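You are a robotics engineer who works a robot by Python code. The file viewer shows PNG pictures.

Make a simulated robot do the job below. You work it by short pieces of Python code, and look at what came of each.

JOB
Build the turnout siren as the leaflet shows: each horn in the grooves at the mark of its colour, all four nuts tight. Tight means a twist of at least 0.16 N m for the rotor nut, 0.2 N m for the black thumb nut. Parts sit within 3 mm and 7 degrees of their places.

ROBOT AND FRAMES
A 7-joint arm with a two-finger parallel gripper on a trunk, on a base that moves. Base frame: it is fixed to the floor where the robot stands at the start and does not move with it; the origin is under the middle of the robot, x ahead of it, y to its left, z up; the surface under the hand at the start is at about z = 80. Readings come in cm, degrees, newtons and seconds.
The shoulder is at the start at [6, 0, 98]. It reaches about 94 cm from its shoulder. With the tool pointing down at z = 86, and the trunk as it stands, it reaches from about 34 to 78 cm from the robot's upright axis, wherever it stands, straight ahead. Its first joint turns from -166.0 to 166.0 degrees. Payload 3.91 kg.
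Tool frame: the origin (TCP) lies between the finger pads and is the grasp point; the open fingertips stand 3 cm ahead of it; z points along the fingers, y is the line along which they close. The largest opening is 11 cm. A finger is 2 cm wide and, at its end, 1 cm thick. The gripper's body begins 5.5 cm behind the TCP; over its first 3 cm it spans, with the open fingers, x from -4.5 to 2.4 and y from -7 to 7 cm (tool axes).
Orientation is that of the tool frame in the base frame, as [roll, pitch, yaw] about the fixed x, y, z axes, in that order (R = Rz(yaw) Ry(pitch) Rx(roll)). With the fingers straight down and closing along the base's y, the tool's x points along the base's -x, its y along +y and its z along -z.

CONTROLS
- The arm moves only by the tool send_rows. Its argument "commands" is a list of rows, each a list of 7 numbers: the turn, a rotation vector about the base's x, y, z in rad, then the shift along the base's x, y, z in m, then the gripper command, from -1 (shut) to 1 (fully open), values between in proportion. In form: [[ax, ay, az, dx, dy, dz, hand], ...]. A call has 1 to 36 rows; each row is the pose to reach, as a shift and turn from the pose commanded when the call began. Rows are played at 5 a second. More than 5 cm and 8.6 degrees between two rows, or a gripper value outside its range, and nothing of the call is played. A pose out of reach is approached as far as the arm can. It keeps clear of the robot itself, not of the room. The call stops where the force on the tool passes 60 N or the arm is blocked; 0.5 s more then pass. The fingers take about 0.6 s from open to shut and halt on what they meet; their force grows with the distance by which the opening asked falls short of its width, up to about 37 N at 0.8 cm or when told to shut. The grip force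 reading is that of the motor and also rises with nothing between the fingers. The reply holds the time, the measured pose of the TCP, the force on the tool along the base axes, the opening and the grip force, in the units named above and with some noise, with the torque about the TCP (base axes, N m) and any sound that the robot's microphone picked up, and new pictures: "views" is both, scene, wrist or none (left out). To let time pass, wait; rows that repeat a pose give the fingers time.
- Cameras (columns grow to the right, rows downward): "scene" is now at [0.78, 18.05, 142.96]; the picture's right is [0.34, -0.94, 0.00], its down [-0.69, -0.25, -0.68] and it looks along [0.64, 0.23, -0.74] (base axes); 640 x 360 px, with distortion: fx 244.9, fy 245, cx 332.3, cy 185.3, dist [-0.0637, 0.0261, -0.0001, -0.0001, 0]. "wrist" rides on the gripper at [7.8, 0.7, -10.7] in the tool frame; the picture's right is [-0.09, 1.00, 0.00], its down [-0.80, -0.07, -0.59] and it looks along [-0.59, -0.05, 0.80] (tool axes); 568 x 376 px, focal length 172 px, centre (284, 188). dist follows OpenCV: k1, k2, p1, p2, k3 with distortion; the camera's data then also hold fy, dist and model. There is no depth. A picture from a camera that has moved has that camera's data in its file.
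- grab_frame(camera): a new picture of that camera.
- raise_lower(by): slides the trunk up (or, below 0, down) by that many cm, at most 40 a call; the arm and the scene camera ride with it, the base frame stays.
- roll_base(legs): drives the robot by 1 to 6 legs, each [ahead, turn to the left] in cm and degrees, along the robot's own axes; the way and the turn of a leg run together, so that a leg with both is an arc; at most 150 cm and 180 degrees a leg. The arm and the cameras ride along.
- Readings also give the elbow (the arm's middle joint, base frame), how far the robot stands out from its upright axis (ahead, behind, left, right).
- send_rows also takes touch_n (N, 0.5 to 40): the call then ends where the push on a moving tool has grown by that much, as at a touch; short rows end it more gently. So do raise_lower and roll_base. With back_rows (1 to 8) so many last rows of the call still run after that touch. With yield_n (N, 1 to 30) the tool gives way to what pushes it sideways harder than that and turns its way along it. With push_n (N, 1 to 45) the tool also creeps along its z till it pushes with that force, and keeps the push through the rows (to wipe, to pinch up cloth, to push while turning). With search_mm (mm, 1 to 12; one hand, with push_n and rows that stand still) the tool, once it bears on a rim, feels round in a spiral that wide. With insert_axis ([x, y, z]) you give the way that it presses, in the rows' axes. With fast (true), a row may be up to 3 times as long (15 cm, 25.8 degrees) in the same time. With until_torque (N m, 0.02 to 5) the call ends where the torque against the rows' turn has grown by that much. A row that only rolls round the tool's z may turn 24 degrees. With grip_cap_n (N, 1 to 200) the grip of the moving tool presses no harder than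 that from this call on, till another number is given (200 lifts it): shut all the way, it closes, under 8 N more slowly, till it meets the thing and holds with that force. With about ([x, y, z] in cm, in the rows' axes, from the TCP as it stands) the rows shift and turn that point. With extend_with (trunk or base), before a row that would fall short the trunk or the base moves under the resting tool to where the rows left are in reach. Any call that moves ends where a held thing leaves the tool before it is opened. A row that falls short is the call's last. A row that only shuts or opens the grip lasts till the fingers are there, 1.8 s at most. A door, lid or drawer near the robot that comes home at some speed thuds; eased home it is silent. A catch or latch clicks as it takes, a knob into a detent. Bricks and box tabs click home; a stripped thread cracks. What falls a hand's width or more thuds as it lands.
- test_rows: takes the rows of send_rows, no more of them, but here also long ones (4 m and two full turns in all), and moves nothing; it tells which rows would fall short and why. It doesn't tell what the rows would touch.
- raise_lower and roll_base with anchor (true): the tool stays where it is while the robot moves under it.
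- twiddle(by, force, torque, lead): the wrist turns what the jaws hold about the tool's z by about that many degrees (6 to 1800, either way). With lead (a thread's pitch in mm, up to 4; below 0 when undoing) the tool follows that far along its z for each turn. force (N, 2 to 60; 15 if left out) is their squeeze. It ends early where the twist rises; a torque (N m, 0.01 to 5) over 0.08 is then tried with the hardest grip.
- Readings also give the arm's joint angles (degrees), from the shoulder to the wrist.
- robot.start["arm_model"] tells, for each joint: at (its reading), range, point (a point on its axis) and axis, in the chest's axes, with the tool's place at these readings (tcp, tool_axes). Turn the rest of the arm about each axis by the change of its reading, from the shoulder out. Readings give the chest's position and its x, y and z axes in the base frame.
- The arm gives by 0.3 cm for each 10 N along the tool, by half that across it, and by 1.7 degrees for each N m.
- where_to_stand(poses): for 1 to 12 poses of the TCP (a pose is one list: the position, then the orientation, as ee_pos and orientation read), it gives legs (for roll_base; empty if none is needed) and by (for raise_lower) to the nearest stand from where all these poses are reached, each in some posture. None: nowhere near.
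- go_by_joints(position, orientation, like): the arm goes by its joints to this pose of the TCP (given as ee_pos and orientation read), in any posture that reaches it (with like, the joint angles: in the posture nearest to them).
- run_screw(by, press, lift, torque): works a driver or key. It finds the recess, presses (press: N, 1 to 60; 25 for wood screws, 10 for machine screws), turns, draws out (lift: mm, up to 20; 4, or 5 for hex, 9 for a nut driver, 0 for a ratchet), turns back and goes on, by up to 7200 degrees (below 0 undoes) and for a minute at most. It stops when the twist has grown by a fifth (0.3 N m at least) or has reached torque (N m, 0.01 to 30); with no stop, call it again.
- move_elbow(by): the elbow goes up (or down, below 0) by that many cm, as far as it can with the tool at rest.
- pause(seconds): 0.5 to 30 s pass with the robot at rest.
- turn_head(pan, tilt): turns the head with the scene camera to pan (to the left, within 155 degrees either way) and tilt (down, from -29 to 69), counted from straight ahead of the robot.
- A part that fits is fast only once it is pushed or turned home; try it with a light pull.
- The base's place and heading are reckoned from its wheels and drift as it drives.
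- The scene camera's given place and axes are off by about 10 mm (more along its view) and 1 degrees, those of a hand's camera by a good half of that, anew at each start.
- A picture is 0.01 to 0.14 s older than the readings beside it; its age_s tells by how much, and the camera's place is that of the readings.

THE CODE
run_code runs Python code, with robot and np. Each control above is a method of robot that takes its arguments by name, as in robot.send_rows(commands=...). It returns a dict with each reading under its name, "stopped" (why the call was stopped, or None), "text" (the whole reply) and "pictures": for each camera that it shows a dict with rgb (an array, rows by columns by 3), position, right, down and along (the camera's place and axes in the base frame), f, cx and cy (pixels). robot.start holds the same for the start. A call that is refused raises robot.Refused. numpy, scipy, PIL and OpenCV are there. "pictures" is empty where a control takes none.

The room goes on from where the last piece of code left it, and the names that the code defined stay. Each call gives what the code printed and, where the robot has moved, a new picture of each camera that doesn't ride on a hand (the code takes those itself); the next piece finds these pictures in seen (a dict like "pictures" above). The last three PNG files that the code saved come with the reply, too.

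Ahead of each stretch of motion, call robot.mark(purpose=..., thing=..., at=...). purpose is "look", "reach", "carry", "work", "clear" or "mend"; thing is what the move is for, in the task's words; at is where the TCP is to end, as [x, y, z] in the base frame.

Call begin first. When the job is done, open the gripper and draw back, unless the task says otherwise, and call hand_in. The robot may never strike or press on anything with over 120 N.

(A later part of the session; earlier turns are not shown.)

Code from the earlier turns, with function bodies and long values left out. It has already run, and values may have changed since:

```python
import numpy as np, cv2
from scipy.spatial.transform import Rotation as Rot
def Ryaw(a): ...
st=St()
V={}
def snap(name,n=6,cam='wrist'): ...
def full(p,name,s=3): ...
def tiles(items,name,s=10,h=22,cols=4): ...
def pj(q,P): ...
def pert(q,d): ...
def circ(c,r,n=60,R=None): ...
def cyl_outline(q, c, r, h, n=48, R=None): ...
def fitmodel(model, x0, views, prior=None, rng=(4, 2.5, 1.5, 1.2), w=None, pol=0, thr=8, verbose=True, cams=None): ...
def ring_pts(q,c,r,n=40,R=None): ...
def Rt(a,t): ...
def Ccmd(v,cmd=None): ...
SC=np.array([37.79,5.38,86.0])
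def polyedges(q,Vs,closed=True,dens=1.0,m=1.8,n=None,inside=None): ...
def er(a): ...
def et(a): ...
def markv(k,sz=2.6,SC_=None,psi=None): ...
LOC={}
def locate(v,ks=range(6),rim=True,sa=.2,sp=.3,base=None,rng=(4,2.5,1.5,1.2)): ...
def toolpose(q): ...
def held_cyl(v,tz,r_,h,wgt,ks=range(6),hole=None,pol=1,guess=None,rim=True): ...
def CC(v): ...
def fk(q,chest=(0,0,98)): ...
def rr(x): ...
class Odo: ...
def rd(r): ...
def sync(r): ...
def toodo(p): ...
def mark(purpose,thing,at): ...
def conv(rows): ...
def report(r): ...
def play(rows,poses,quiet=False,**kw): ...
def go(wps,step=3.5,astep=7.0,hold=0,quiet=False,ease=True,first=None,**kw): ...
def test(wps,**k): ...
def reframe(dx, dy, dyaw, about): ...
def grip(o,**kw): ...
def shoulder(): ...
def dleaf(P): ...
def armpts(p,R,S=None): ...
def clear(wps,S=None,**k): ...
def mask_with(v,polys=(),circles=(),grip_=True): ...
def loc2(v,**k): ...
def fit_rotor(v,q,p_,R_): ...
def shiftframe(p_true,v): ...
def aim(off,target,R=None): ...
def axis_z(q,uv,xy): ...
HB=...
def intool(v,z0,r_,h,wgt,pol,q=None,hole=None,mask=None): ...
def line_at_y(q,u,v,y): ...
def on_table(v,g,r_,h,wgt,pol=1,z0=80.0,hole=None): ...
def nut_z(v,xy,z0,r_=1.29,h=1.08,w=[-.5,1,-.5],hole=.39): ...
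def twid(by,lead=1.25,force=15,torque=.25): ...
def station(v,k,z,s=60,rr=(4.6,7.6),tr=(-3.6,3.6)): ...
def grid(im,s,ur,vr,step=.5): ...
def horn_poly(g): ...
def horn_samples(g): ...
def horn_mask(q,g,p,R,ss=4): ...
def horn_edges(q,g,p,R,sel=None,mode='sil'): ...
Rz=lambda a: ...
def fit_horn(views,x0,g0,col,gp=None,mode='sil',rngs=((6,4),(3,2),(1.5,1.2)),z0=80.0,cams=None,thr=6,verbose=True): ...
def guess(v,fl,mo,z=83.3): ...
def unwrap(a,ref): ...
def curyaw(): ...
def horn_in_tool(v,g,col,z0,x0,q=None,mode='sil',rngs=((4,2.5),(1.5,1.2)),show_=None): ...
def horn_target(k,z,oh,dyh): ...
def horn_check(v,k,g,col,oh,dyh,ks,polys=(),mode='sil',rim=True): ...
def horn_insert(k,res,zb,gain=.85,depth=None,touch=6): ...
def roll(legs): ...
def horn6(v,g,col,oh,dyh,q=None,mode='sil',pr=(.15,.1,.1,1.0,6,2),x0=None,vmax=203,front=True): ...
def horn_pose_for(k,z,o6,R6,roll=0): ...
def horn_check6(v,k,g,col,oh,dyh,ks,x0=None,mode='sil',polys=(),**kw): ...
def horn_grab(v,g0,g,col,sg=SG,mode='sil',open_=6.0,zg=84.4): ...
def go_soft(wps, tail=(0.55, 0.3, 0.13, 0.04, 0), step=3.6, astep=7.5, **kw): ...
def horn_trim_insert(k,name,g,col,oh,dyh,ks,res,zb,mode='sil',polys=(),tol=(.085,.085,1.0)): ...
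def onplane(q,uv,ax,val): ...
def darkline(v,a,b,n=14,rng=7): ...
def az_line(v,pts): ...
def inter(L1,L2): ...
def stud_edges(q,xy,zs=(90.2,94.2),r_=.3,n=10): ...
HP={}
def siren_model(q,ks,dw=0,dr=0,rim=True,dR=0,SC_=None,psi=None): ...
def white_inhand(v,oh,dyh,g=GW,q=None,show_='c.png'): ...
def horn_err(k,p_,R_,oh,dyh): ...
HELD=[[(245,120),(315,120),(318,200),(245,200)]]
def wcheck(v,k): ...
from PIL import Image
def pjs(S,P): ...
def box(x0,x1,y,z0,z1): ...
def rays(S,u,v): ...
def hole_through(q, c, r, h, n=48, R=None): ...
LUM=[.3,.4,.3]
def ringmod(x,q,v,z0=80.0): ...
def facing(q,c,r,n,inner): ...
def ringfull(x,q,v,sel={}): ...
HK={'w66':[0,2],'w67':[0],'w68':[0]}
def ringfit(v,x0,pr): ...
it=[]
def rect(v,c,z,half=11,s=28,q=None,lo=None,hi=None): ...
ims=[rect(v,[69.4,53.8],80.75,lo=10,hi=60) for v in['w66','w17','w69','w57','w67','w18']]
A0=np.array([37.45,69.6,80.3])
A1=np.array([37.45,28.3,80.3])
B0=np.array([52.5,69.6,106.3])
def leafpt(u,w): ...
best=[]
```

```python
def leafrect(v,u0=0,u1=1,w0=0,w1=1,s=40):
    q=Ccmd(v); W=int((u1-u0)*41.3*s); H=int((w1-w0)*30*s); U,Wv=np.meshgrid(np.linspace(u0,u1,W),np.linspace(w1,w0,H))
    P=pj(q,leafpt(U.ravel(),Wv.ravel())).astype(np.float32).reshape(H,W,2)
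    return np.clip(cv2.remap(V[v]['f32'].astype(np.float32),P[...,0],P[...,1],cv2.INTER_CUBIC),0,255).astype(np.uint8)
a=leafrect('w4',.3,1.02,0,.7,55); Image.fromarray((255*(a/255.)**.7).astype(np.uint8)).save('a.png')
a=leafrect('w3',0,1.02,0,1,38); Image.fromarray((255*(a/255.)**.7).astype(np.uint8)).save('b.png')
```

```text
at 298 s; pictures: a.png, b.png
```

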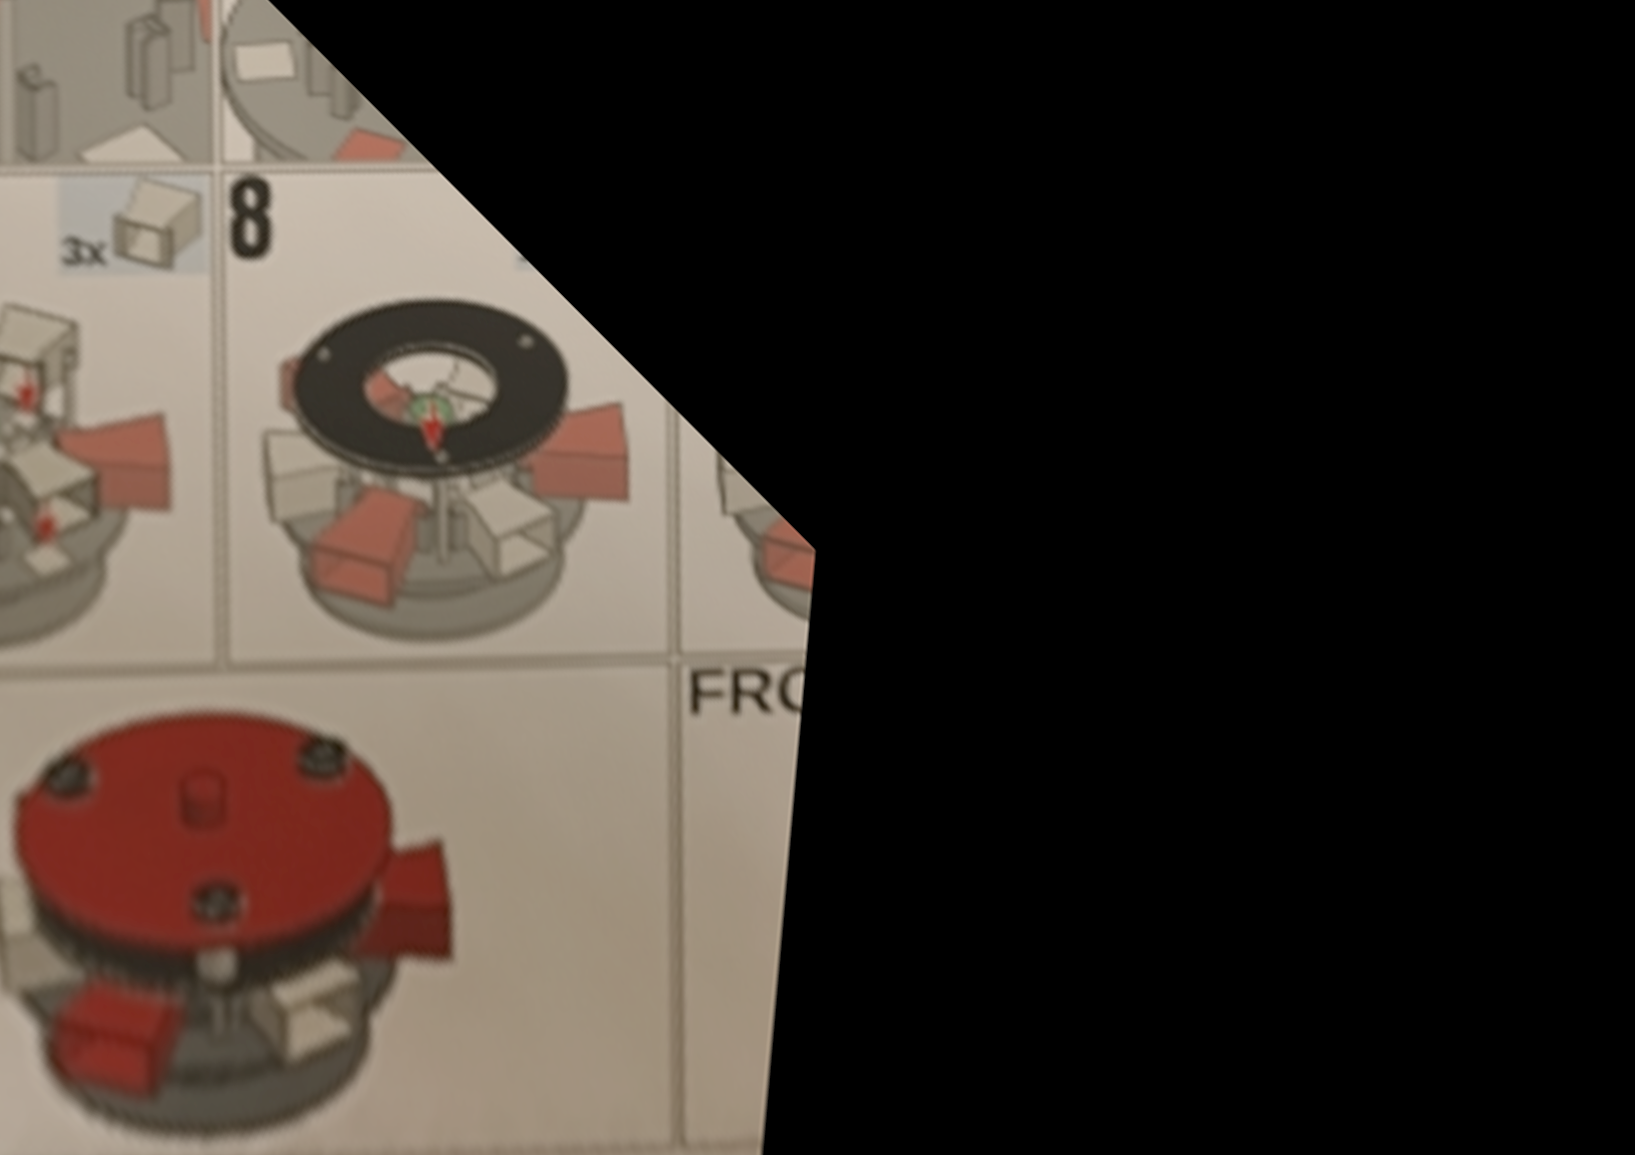

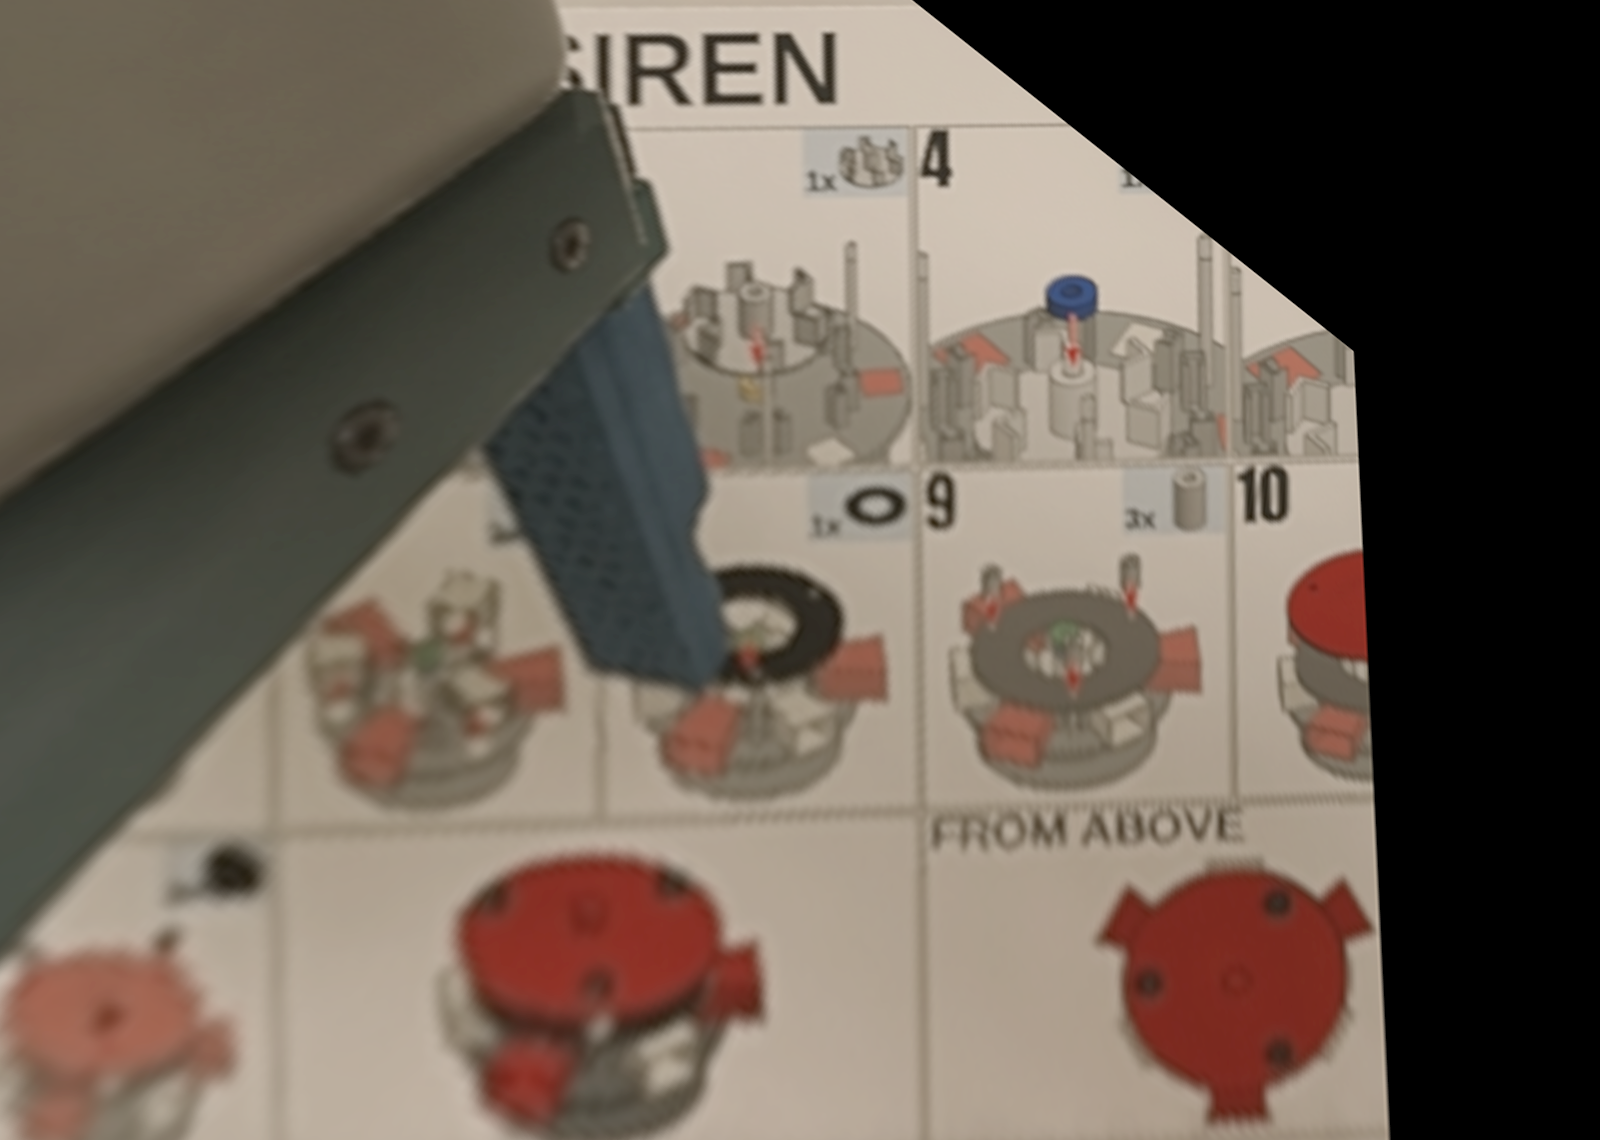

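```python
HB_old=HB.copy()
HB=np.vstack([box(-2.6,2.6,5.9,-5.5,-10.5),box(-4.6,4.6,3.0,-8,-14),box(5.5,10,2.8,-8.7,-13.5),box(-1,1,5.0,3,-5.5)])
RC=np.array([69.5,53.95,80.]); hd=149.
G=RC+6.595*er(hd+90)+[0,0,3.1]; print(G)
p0=st.p.copy()
wp=[([36,13,101.5],Ryaw(127)),([44,14.5,102.5],Ryaw(131),6.8),([57,18,101],Ryaw(138)),([67,29,97.5],Ryaw(145)),(np.r_[(G-3.5*er(hd))[:2],91],Ryaw(hd))]
mark('clear','white horn',p0+[0,0,8])
grip(5.3)
r=go([(p0+[0,0,4.5],),(np.r_[p0[:2],98.6],)],step=2.0,quiet=True)
snap('w72')
clear(wp,step=4); test(wp,step=4)
mark('reach','black ring',G)
r=go(wp,step=4); print(r['elbow'])
snap('w73'); full(V['w72'],'a.png'); full(V['w73'],'b.png')
Image.fromarray(rect('w73',RC,80.75,s=45,lo=5,hi=70)).save('c.png')
```

```text
[66.1033239  48.29698165 83.1       ]
t 298.2 stop: None | pos [32.92, 13.19, 90.64] ori [-179.9, 0.0, -54.7] F [-0.3, -0.5, 0.9] T [0.01, -0.03, -0.01] open 5.28 ff 0.1 q [61.4, 38.2, 11.2, 127.9, -25.4, 16.0, -150.9]
    ['mean force: [-0.08, -0.08, 0.35]', "joints allow a turn about the tool's z of: [360.0, -60.0]"]
    cmd [32.95 12.26 90.65] err [-0.17  0.07 -0.01] [ 0.06 -0.08 -0.09] chest [1.6, 42.01, 116.22]
17 rows; reach 39.7 61.8 {'leaflet': (5.9, 'hand', [61.0, 22.0, 100.0]), 'leftwall': (25.1, 'hand', [69.0, 46.0, 91.0]), 'backwall': (6.9, 'hand', [69.0, 46.0, 91.0])}
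17 every row is in reach
t 303.7 stop: None | pos [68.82, 47.63, 91.06] ori [179.9, -0.1, -30.7] F [0.9, 0.7, 0.1] T [0.0, 0.0, -0.02] open 6.81 ff 0.0 q [11.0, 59.4, 22.9, 78.0, -26.8, 48.0, -127.0]
    ["joints allow a turn about the tool's z of: [350.0, -60.0]"]
    cmd [69.1  46.49 91.  ] err [-0.18  0.03  0.06] [-0.14 -0.03 -0.1 ] chest [1.6, 42.03, 116.18]
[42.11, 38.47, 132.72]
at 304 s; pictures: scene, a.png, b.png, c.png
```

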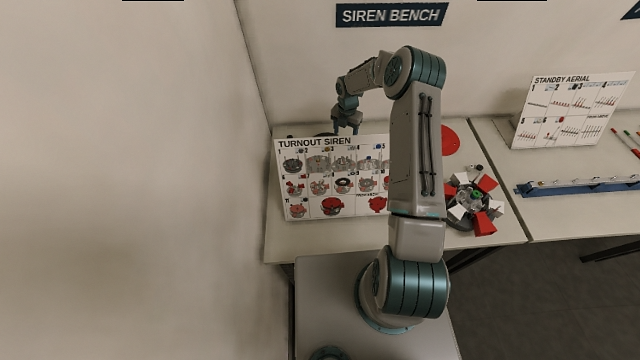

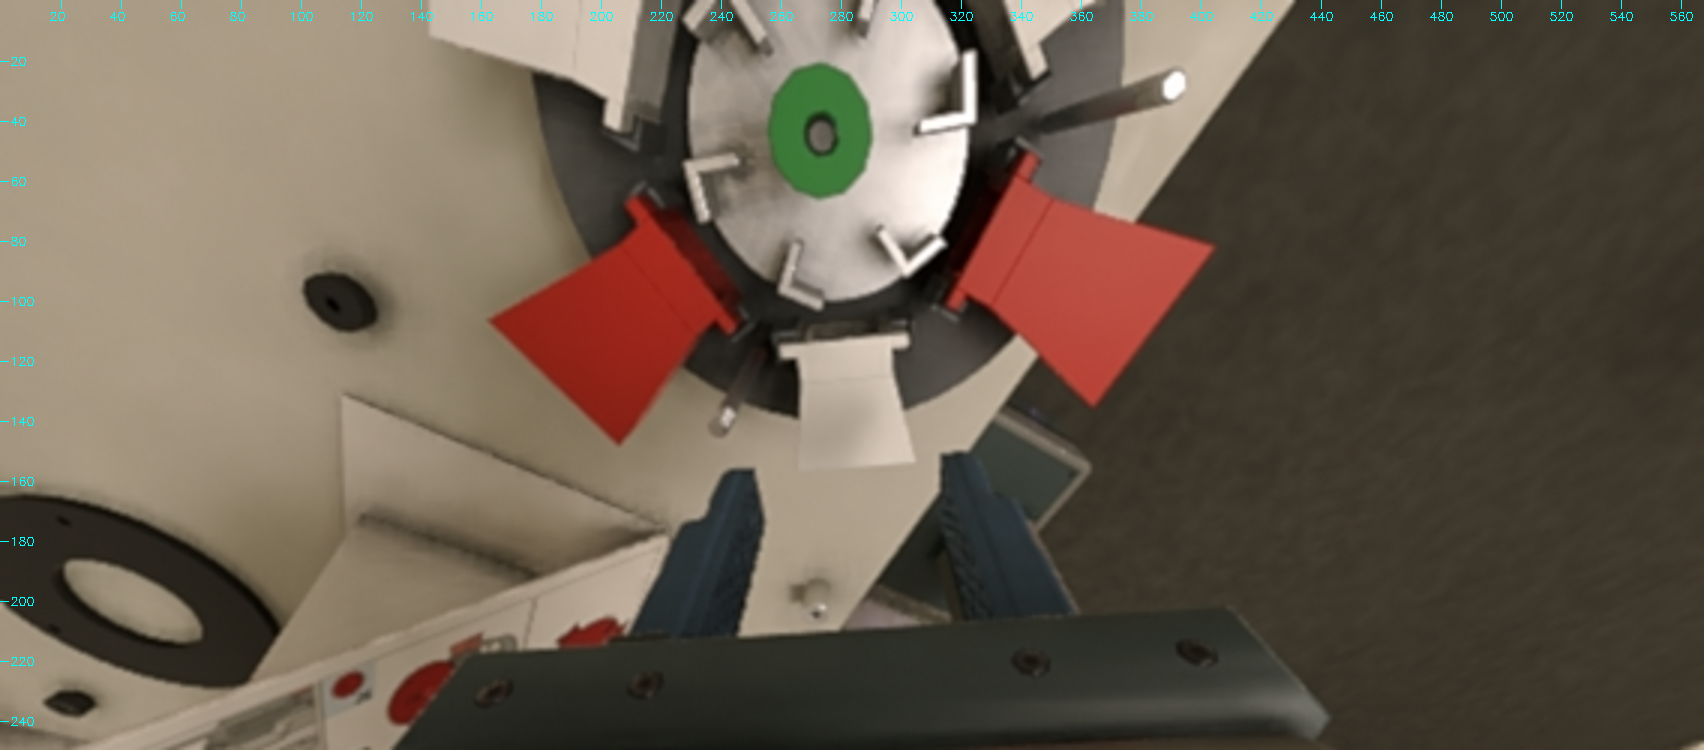

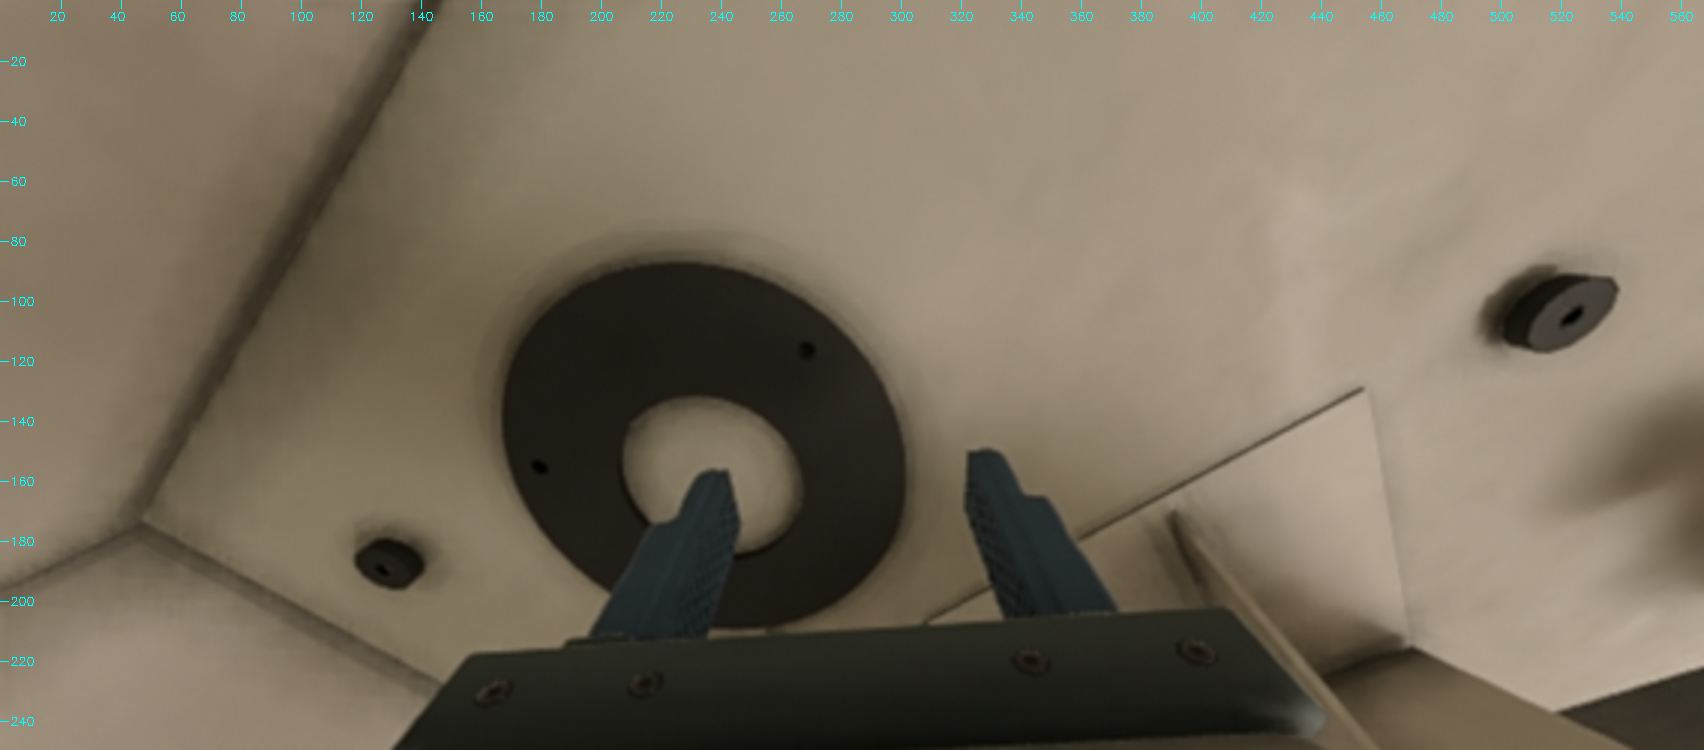

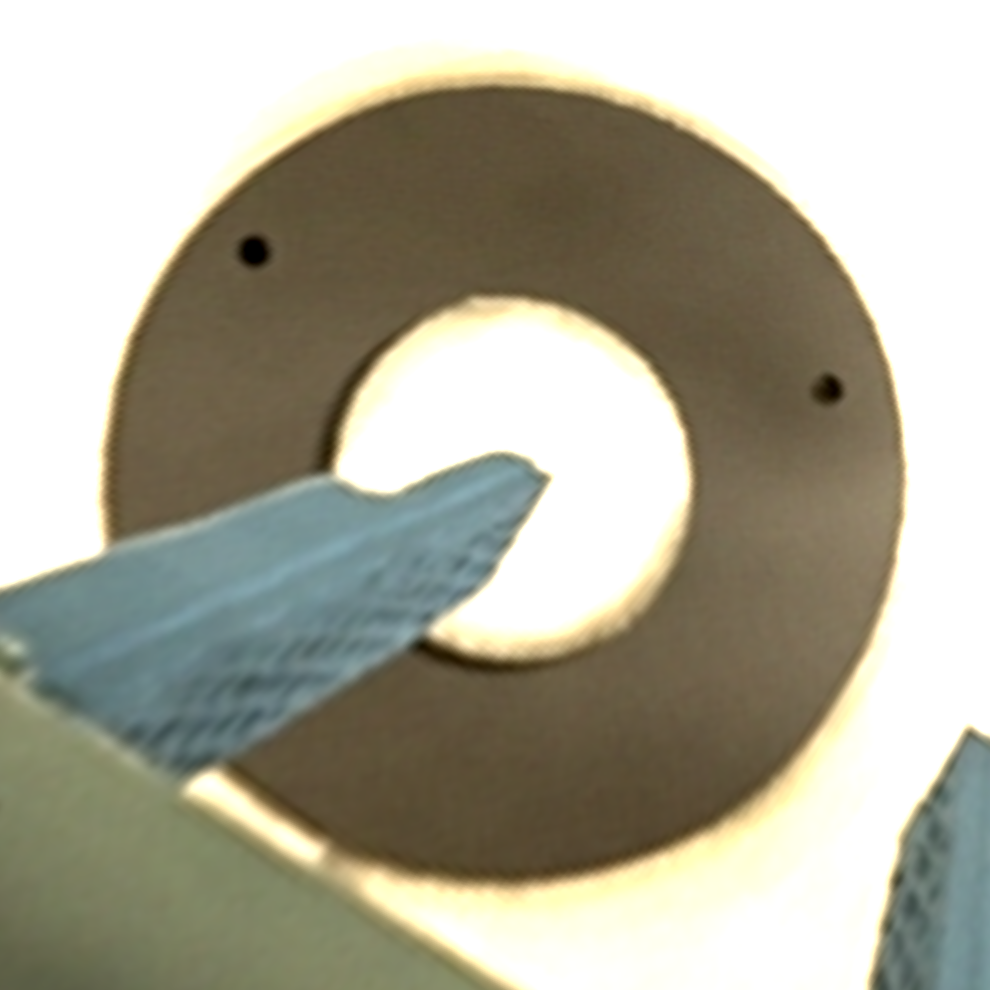

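```python
HK['w73']=[0,2]
x=ringfit('w73',[69.3,53.8,8.98,4.21,.74,46,7.62,.33],[1,1,.015,.015,.01,5,.02,.05]); tiles([(V['w73'],(234,148),fitmodel.last['w73'])],'a.png',7,72)
x2=fitmodel(lambda x,q,v:ringfull(x,q,v),[69.3,53.8,8.98,4.21,.74,46,7.62,.33],['w73'],prior=[1,1,.2,.1,.01,5,.2,.05],cams={'w73':Ccmd('w73')},rng=(3,2,1.2),thr=3)
RC=np.r_[x2[:2],80.]; hd=x2[5]+103
G=RC+6.59*er(hd+90)+[0,0,3.1]; print(G,hd)
r=go([(G+[0,0,2.2],Ryaw(hd),6.4)],step=2.0,quiet=True)
r=go([(G+[0,0,.5],),(G,)],step=.4,touch_n=3)
snap('w74'); full(V['w74'],'b.png')
HK['w74']=[0,2]
x=ringfit('w74',[*RC[:2],8.98,4.21,.74,46,7.62,.33],[1,1,.015,.015,.01,5,.02,.05]); tiles([(V['w74'],(200,135),fitmodel.last['w74'])],'c.png',5,115)
```

```text
fit [-0.024  0.255  0.    -0.    -0.     0.146 69.57  53.905  8.976  4.212  0.737 46.442  7.62   0.316] 
  sd [0.132 0.171 0.001 0.001 0.001 0.055 0.067 0.05  0.013 0.008 0.011 0.089 0.013 0.008] n 153 med 0.08
fit [69.709 53.831  8.91   4.181  0.738 46.454  7.567  0.314] 
  sd [0.007 0.008 0.008 0.008 0.01  0.089 0.013 0.008] n 153 med 0.09
[66.36018171 48.15515101 83.1       ] 149.45395329734012
t 306.9 stop: None | pos [66.14, 49.39, 83.01] ori [-180.0, 0.0, -30.2] F [-0.1, -0.8, 0.9] T [-0.01, 0.02, -0.05] open 6.54 ff 0.1 q [8.2, 65.2, 19.9, 81.6, -29.8, 38.4, -122.8]
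    ["joints allow a turn about the tool's z of: [350.0, -70.0]"]
    cmd [66.36 48.16 83.1 ] err [-0.11  0.15 -0.09] [ 0.   -0.   -0.05] chest [1.6, 42.03, 116.18]
fit [-0.058  0.041  0.     0.    -0.    -0.025 69.519 53.918  8.983  4.197  0.743 46.39   7.623  0.339] 
  sd [0.088 0.099 0.001 0.001 0.001 0.031 0.027 0.025 0.013 0.01  0.009 0.062 0.012 0.006] n 140 med 0.08
at 307 s; pictures: scene, a.png, b.png, c.png
```

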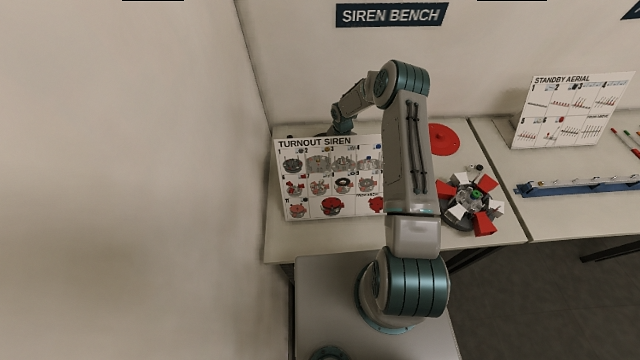

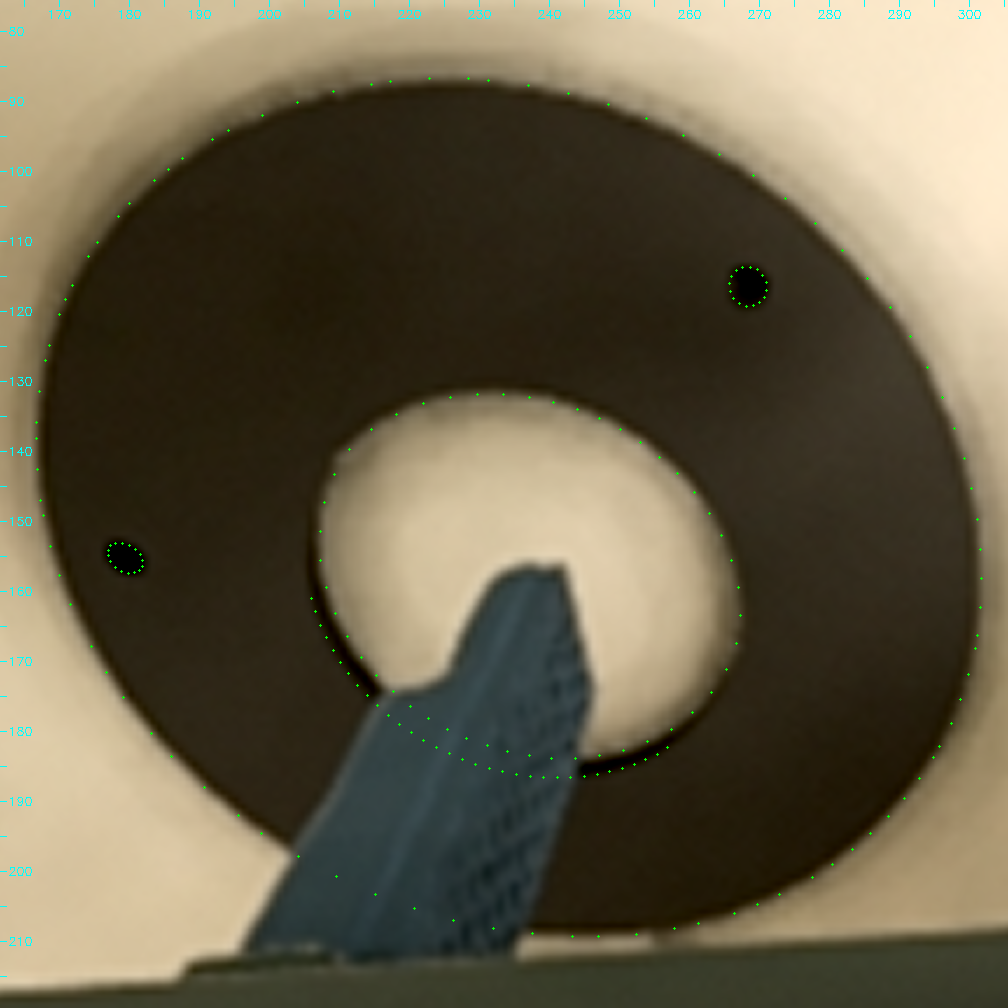

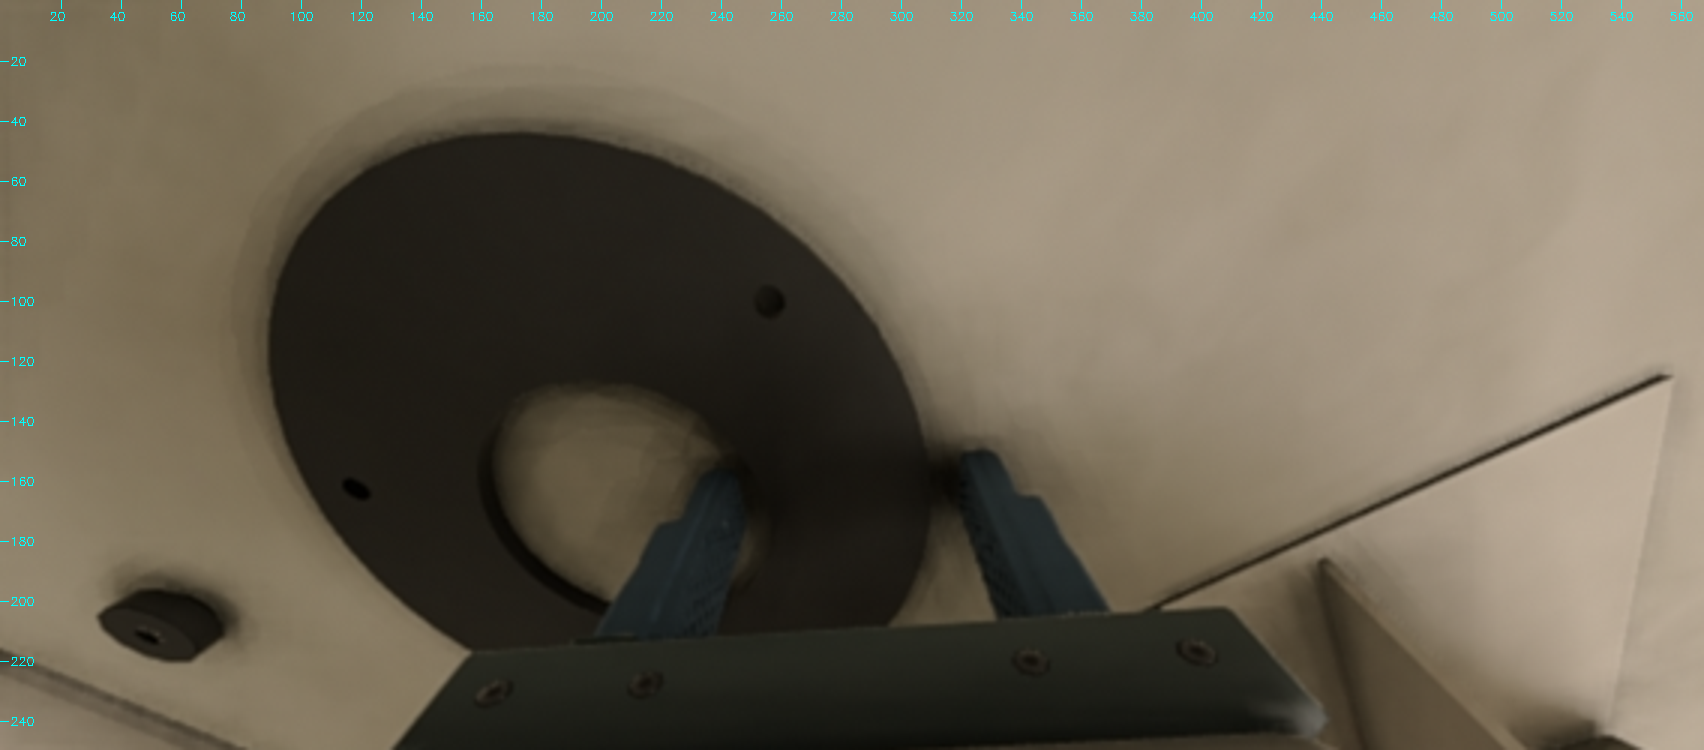

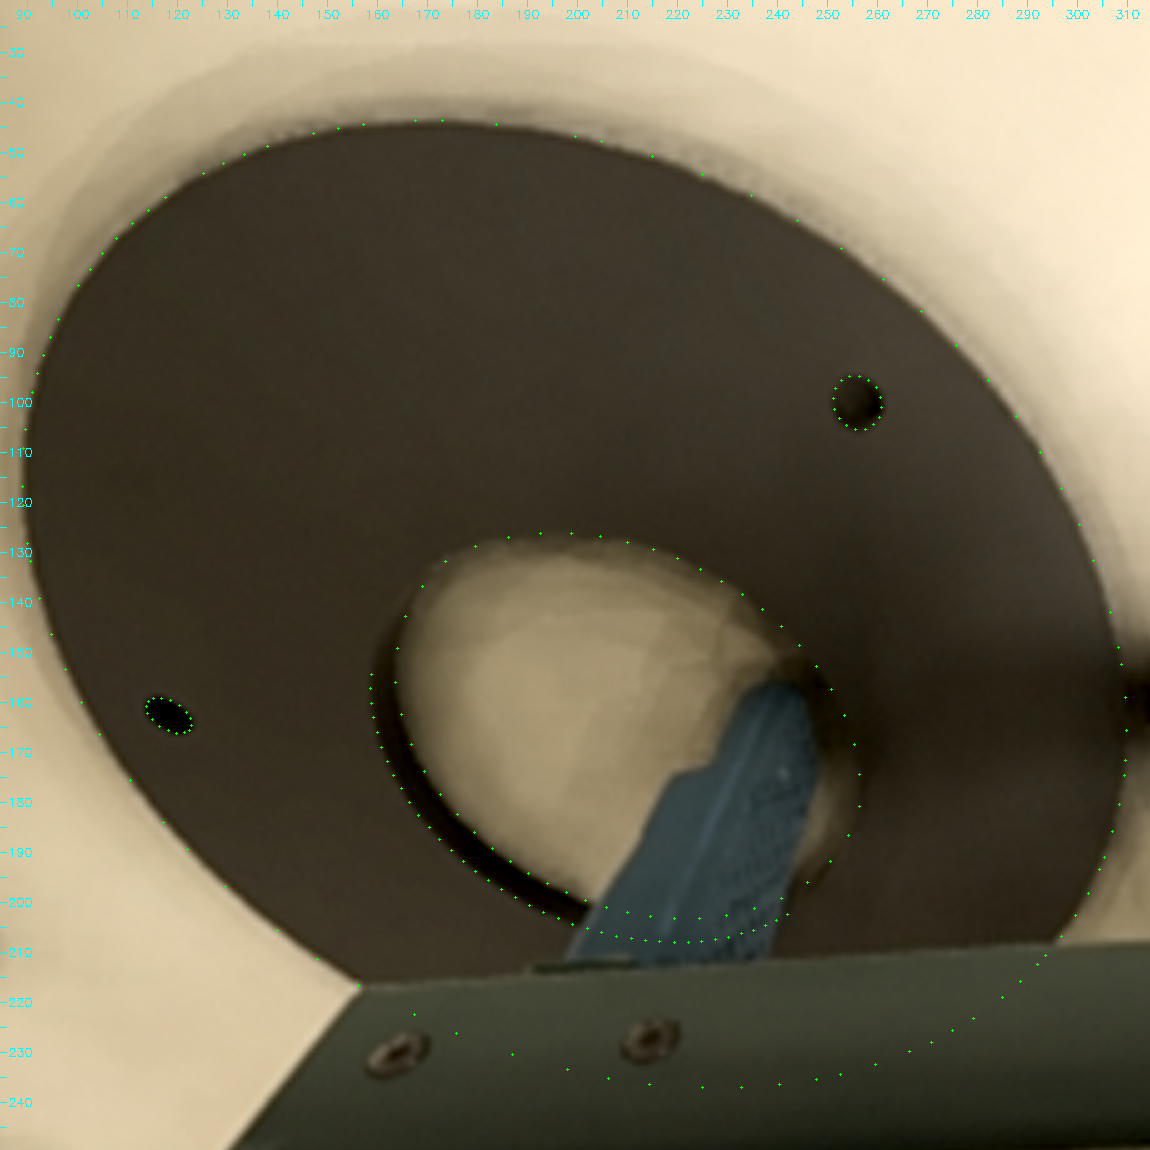

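```python
RC=np.r_[x[6:8],80.]; G=RC+6.58*er(hd+90); G[2]=st.p[2]
r=go([(G,None,5.7)],quiet=True)
r=grip(0,grip_cap_n=200)
snap('w75')
F0=robot.pause(seconds=0.5); print(F0['text'][:600])
HK['w75']=[0,2]
x=ringfit('w75',[*RC[:2],8.98,4.2,.74,46.4,7.62,.335],[1,1,.005,.005,.005,5,.01,.02])
```

```text
t 308.6 stop: None | pos [65.99, 49.37, 82.99] ori [-180.0, 0.0, -30.1] F [-0.4, -0.3, 1.6] T [0.24, 0.18, 0.03] open 4.84 ff 36.6 q [8.1, 65.1, 19.8, 82.0, -29.8, 38.2, -122.7]
    ['mean force: [-0.49, -0.13, 0.7]', "joints allow a turn about the tool's z of: [350.0, -70.0]"]
    cmd [66.17 48.25 83.1 ] err [-0.07  0.03 -0.11] [ 0.   -0.    0.05] chest [1.7, 41.98, 116.21]
time: 309.1
ee_pos: [66.0, 49.37, 82.99]
orientation: [-180.0, 0.0, -30.2]
wrist_force: [0.2, -0.5, 1.3]
mean force: [-0.46, -0.61, 0.73]
wrist_torque: [0.17, 0.19, -0.07]
opening: 4.84
finger_force: 36.7
joint angles: [8.1, 65.0, 19.8, 82.0, -29.8, 38.2, -122.6]
elbow: [43.65, 39.62, 129.06]
trunk travel left (down, up): [-60.7, 0.3]
robot x, y, heading: [1.72, 42.16, 2.6]
stands out: [73.4, 25.1, 25.8, 25.8]
chest position: [1.7, 41.98, 116.21]
chest axes: [[0.9991, 0.0427, -0.0001], [-0.0427, 0.9991, -0.0001], [0.0001, 0.0001, 1.0]]
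head pan, tilt: [-5.1, 58.0]
fit [-0.033  0.011  0.     0.     0.    -0.026 69.446 53.886  8.982  4.196  0.74  46.424  7.62   0.339] 
  sd [0.085 0.09  0.001 0.001 0.001 0.024 0.024 0.021 0.005 0.007 0.005 0.059 0.007 0.005] n 145 med 0.07
at 309 s; pictures: scene
```

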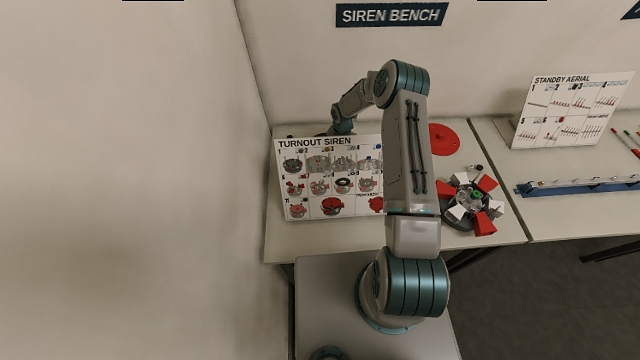

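```python
mark('carry','black ring',[31.3,6.7,92.6])
p0=st.p.copy()
r=go([(p0+[0.1,-0.2,1.5],),(p0+[0.4,-1.0,5],)],step=1.5)
snap('w76'); full(V['w76'],'b.png')
RO,RI,RT,RH,rh=8.982,4.197,.742,7.622,.338
def ring_pose(x,p_,R_):
    # x: centre of underside in the tool frame (3), tilt about tool x,y (deg), hole angle from the heading (deg)
    Rr=R_*Rot.from_rotvec(np.radians([x[3],x[4],0]))*Ryaw(0).inv()*Rz(x[5]); return p_+R_.apply(x[:3]),Rr
def ring_edges(q,c,Rr,holes,key,sel={}):
    up=Rr.apply([0,0,RT])
    out=[cyl_outline(q,c,RO,RT,120,Rr)+(LUM,1),hole_through(q,c,RI,RT,60,Rr)+(LUM,-1)]
    for k in holes: out.append(ring_pts(q,c+up+Rr.apply(RH*er(120*k)),rh,20,Rr)+(LUM,1))
    return out
def ring_inhand(v,x0,holes=(0,2),prior=(.5,.5,.5,3,3,3),rng=(5,3,2,1.2),name='a.png'):
    q=Ccmd(v); p_,R_=toolpose(q)
    x=fitmodel(lambda x,q,v:ring_edges(q,*ring_pose(x,p_,R_),holes,v),x0,[v],prior=list(prior),cams={v:q},rng=rng,thr=3)
    tiles([(V[v],(200,135),fitmodel.last[v])],name,5,115); return x
x0=np.r_[V['w75']['cmd'][1].inv().apply(np.r_[x[6:8],80.025]-V['w75']['cmd'][0]),0,0,x[11]-hd]; print(x0)
xa=ring_inhand('w75',x0); xr=ring_inhand('w76',x0)
```

```text
t 310.5 stop: None | pos [66.21, 48.38, 88.24] ori [179.8, 0.0, -30.1] F [0.8, 0.4, -1.9] T [-0.12, 0.04, 0.01] open 4.84 ff 37.0 q [10.4, 59.6, 21.8, 83.9, -28.7, 42.2, -124.3]
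    ["joints allow a turn about the tool's z of: [360.0, -60.0]"]
    cmd [66.57 47.25 88.1 ] err [-0.26  0.04  0.14] [-0.17  0.1   0.05] chest [1.72, 41.99, 116.2]
[  -0.04689056   -6.5159387     3.075         0.            0.         -103.02978881]
fit [  -0.049   -6.526    3.07     0.029   -0.012 -103.03 ] 
  sd [0.003 0.006 0.011 0.081 0.084 0.052] n 155 med 0.08
fit [  -0.047   -6.547    3.104    0.163   -0.197 -102.94 ] 
  sd [0.003 0.007 0.011 0.086 0.092 0.093] n 144 med 0.11
at 311 s; pictures: scene, b.png, a.png
```

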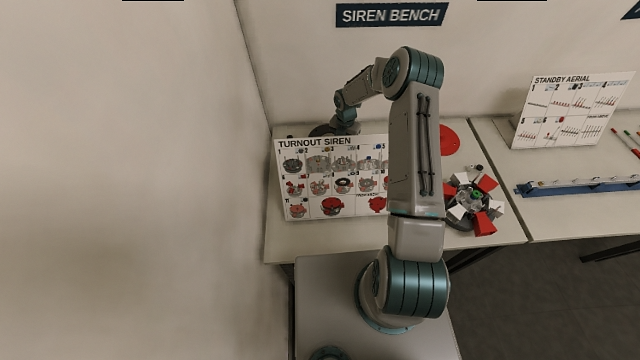

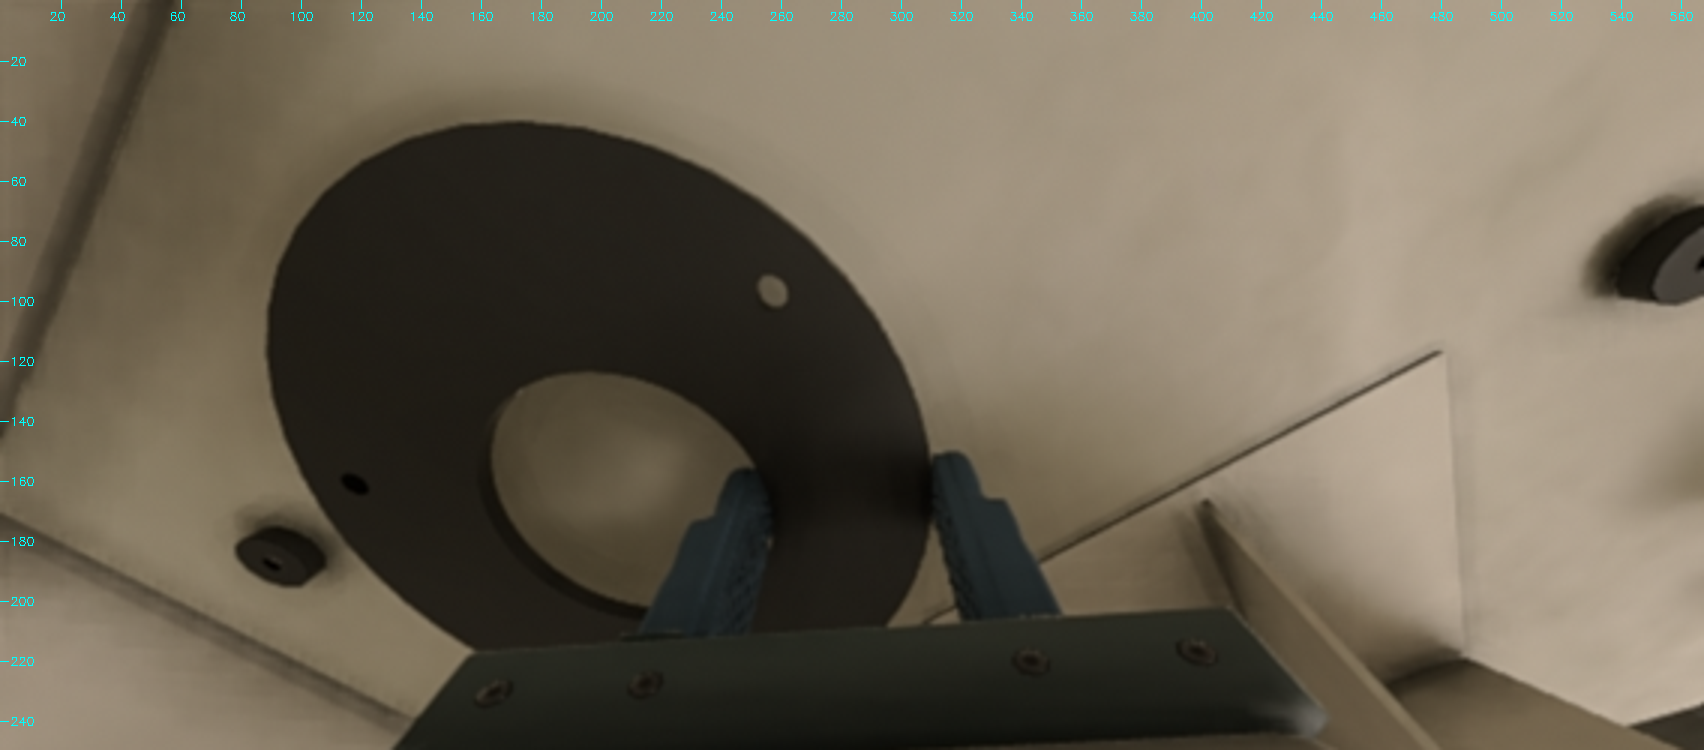

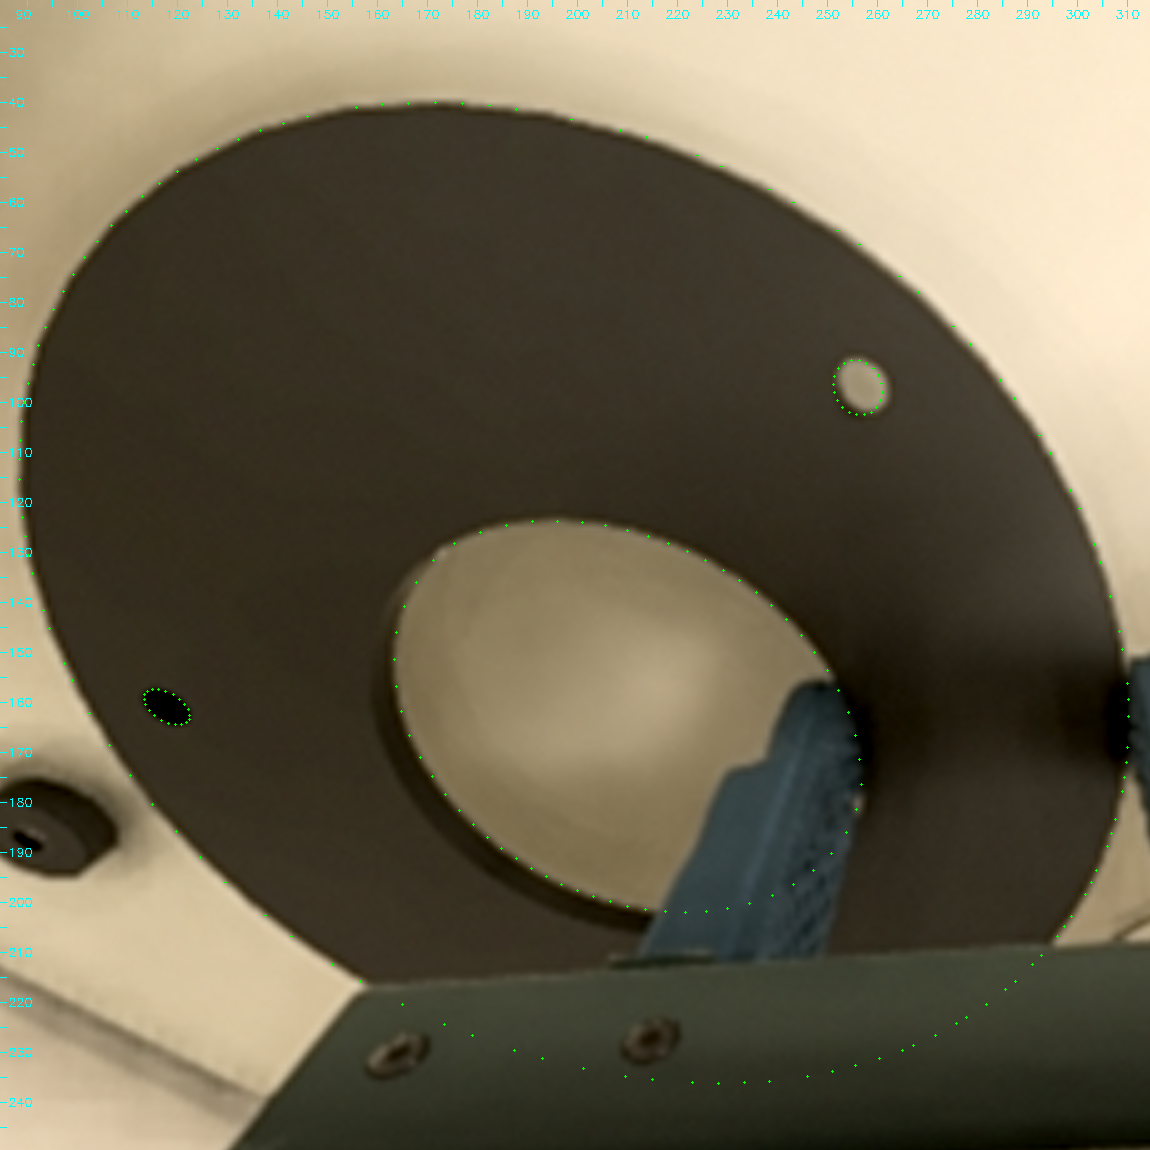

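```python
print({k:np.round(HP[k],3).tolist() for k in HP}); print(HELD)
it=[]
for v in['w65','w72','w70','w71','w64','w69']:
    q=LOC.get(v,Ccmd(v))
    for a in(95.2,215.2,335.2):
        c=SC+7.622*er(a); c[2]=94.65; u=pj(q,c)[0]
        if 5<u[0]<563 and 5<u[1]<215: it.append((V[v],u,pj(q,circ(c,.283,16)))); print(v,a,u.round(1))
tiles(it,'a.png',14,14,4)
```

```text
{3: [32.253, 4.907, 186.03, 2.28, 0.42, 1.71, 1.45, 7.05, 2.93, 3.33], 5: [41.001, 0.842, 305.952, 2.28, 0.42, 1.71, 1.45, 7.05, 2.93, 3.476], 1: [40.237, 10.465, 66.058, 2.28, 0.42, 1.71, 1.45, 7.05, 2.93, 3.405]}
[[(245, 120), (315, 120), (318, 200), (245, 200)]]
w65 215.2 [237.4 142.1]
w65 335.2 [389.7  26.8]
w72 95.2 [238.6 142.9]
w72 215.2 [389.4  30. ]
w70 95.2 [222.5 170.7]
w70 215.2 [449.3  10.8]
w71 95.2 [206.6 202.2]
w64 215.2 [202.4 203.9]
w69 95.2 [240.7 138.7]
w69 215.2 [384.8  29.4]
at 311 s; pictures: a.png
```

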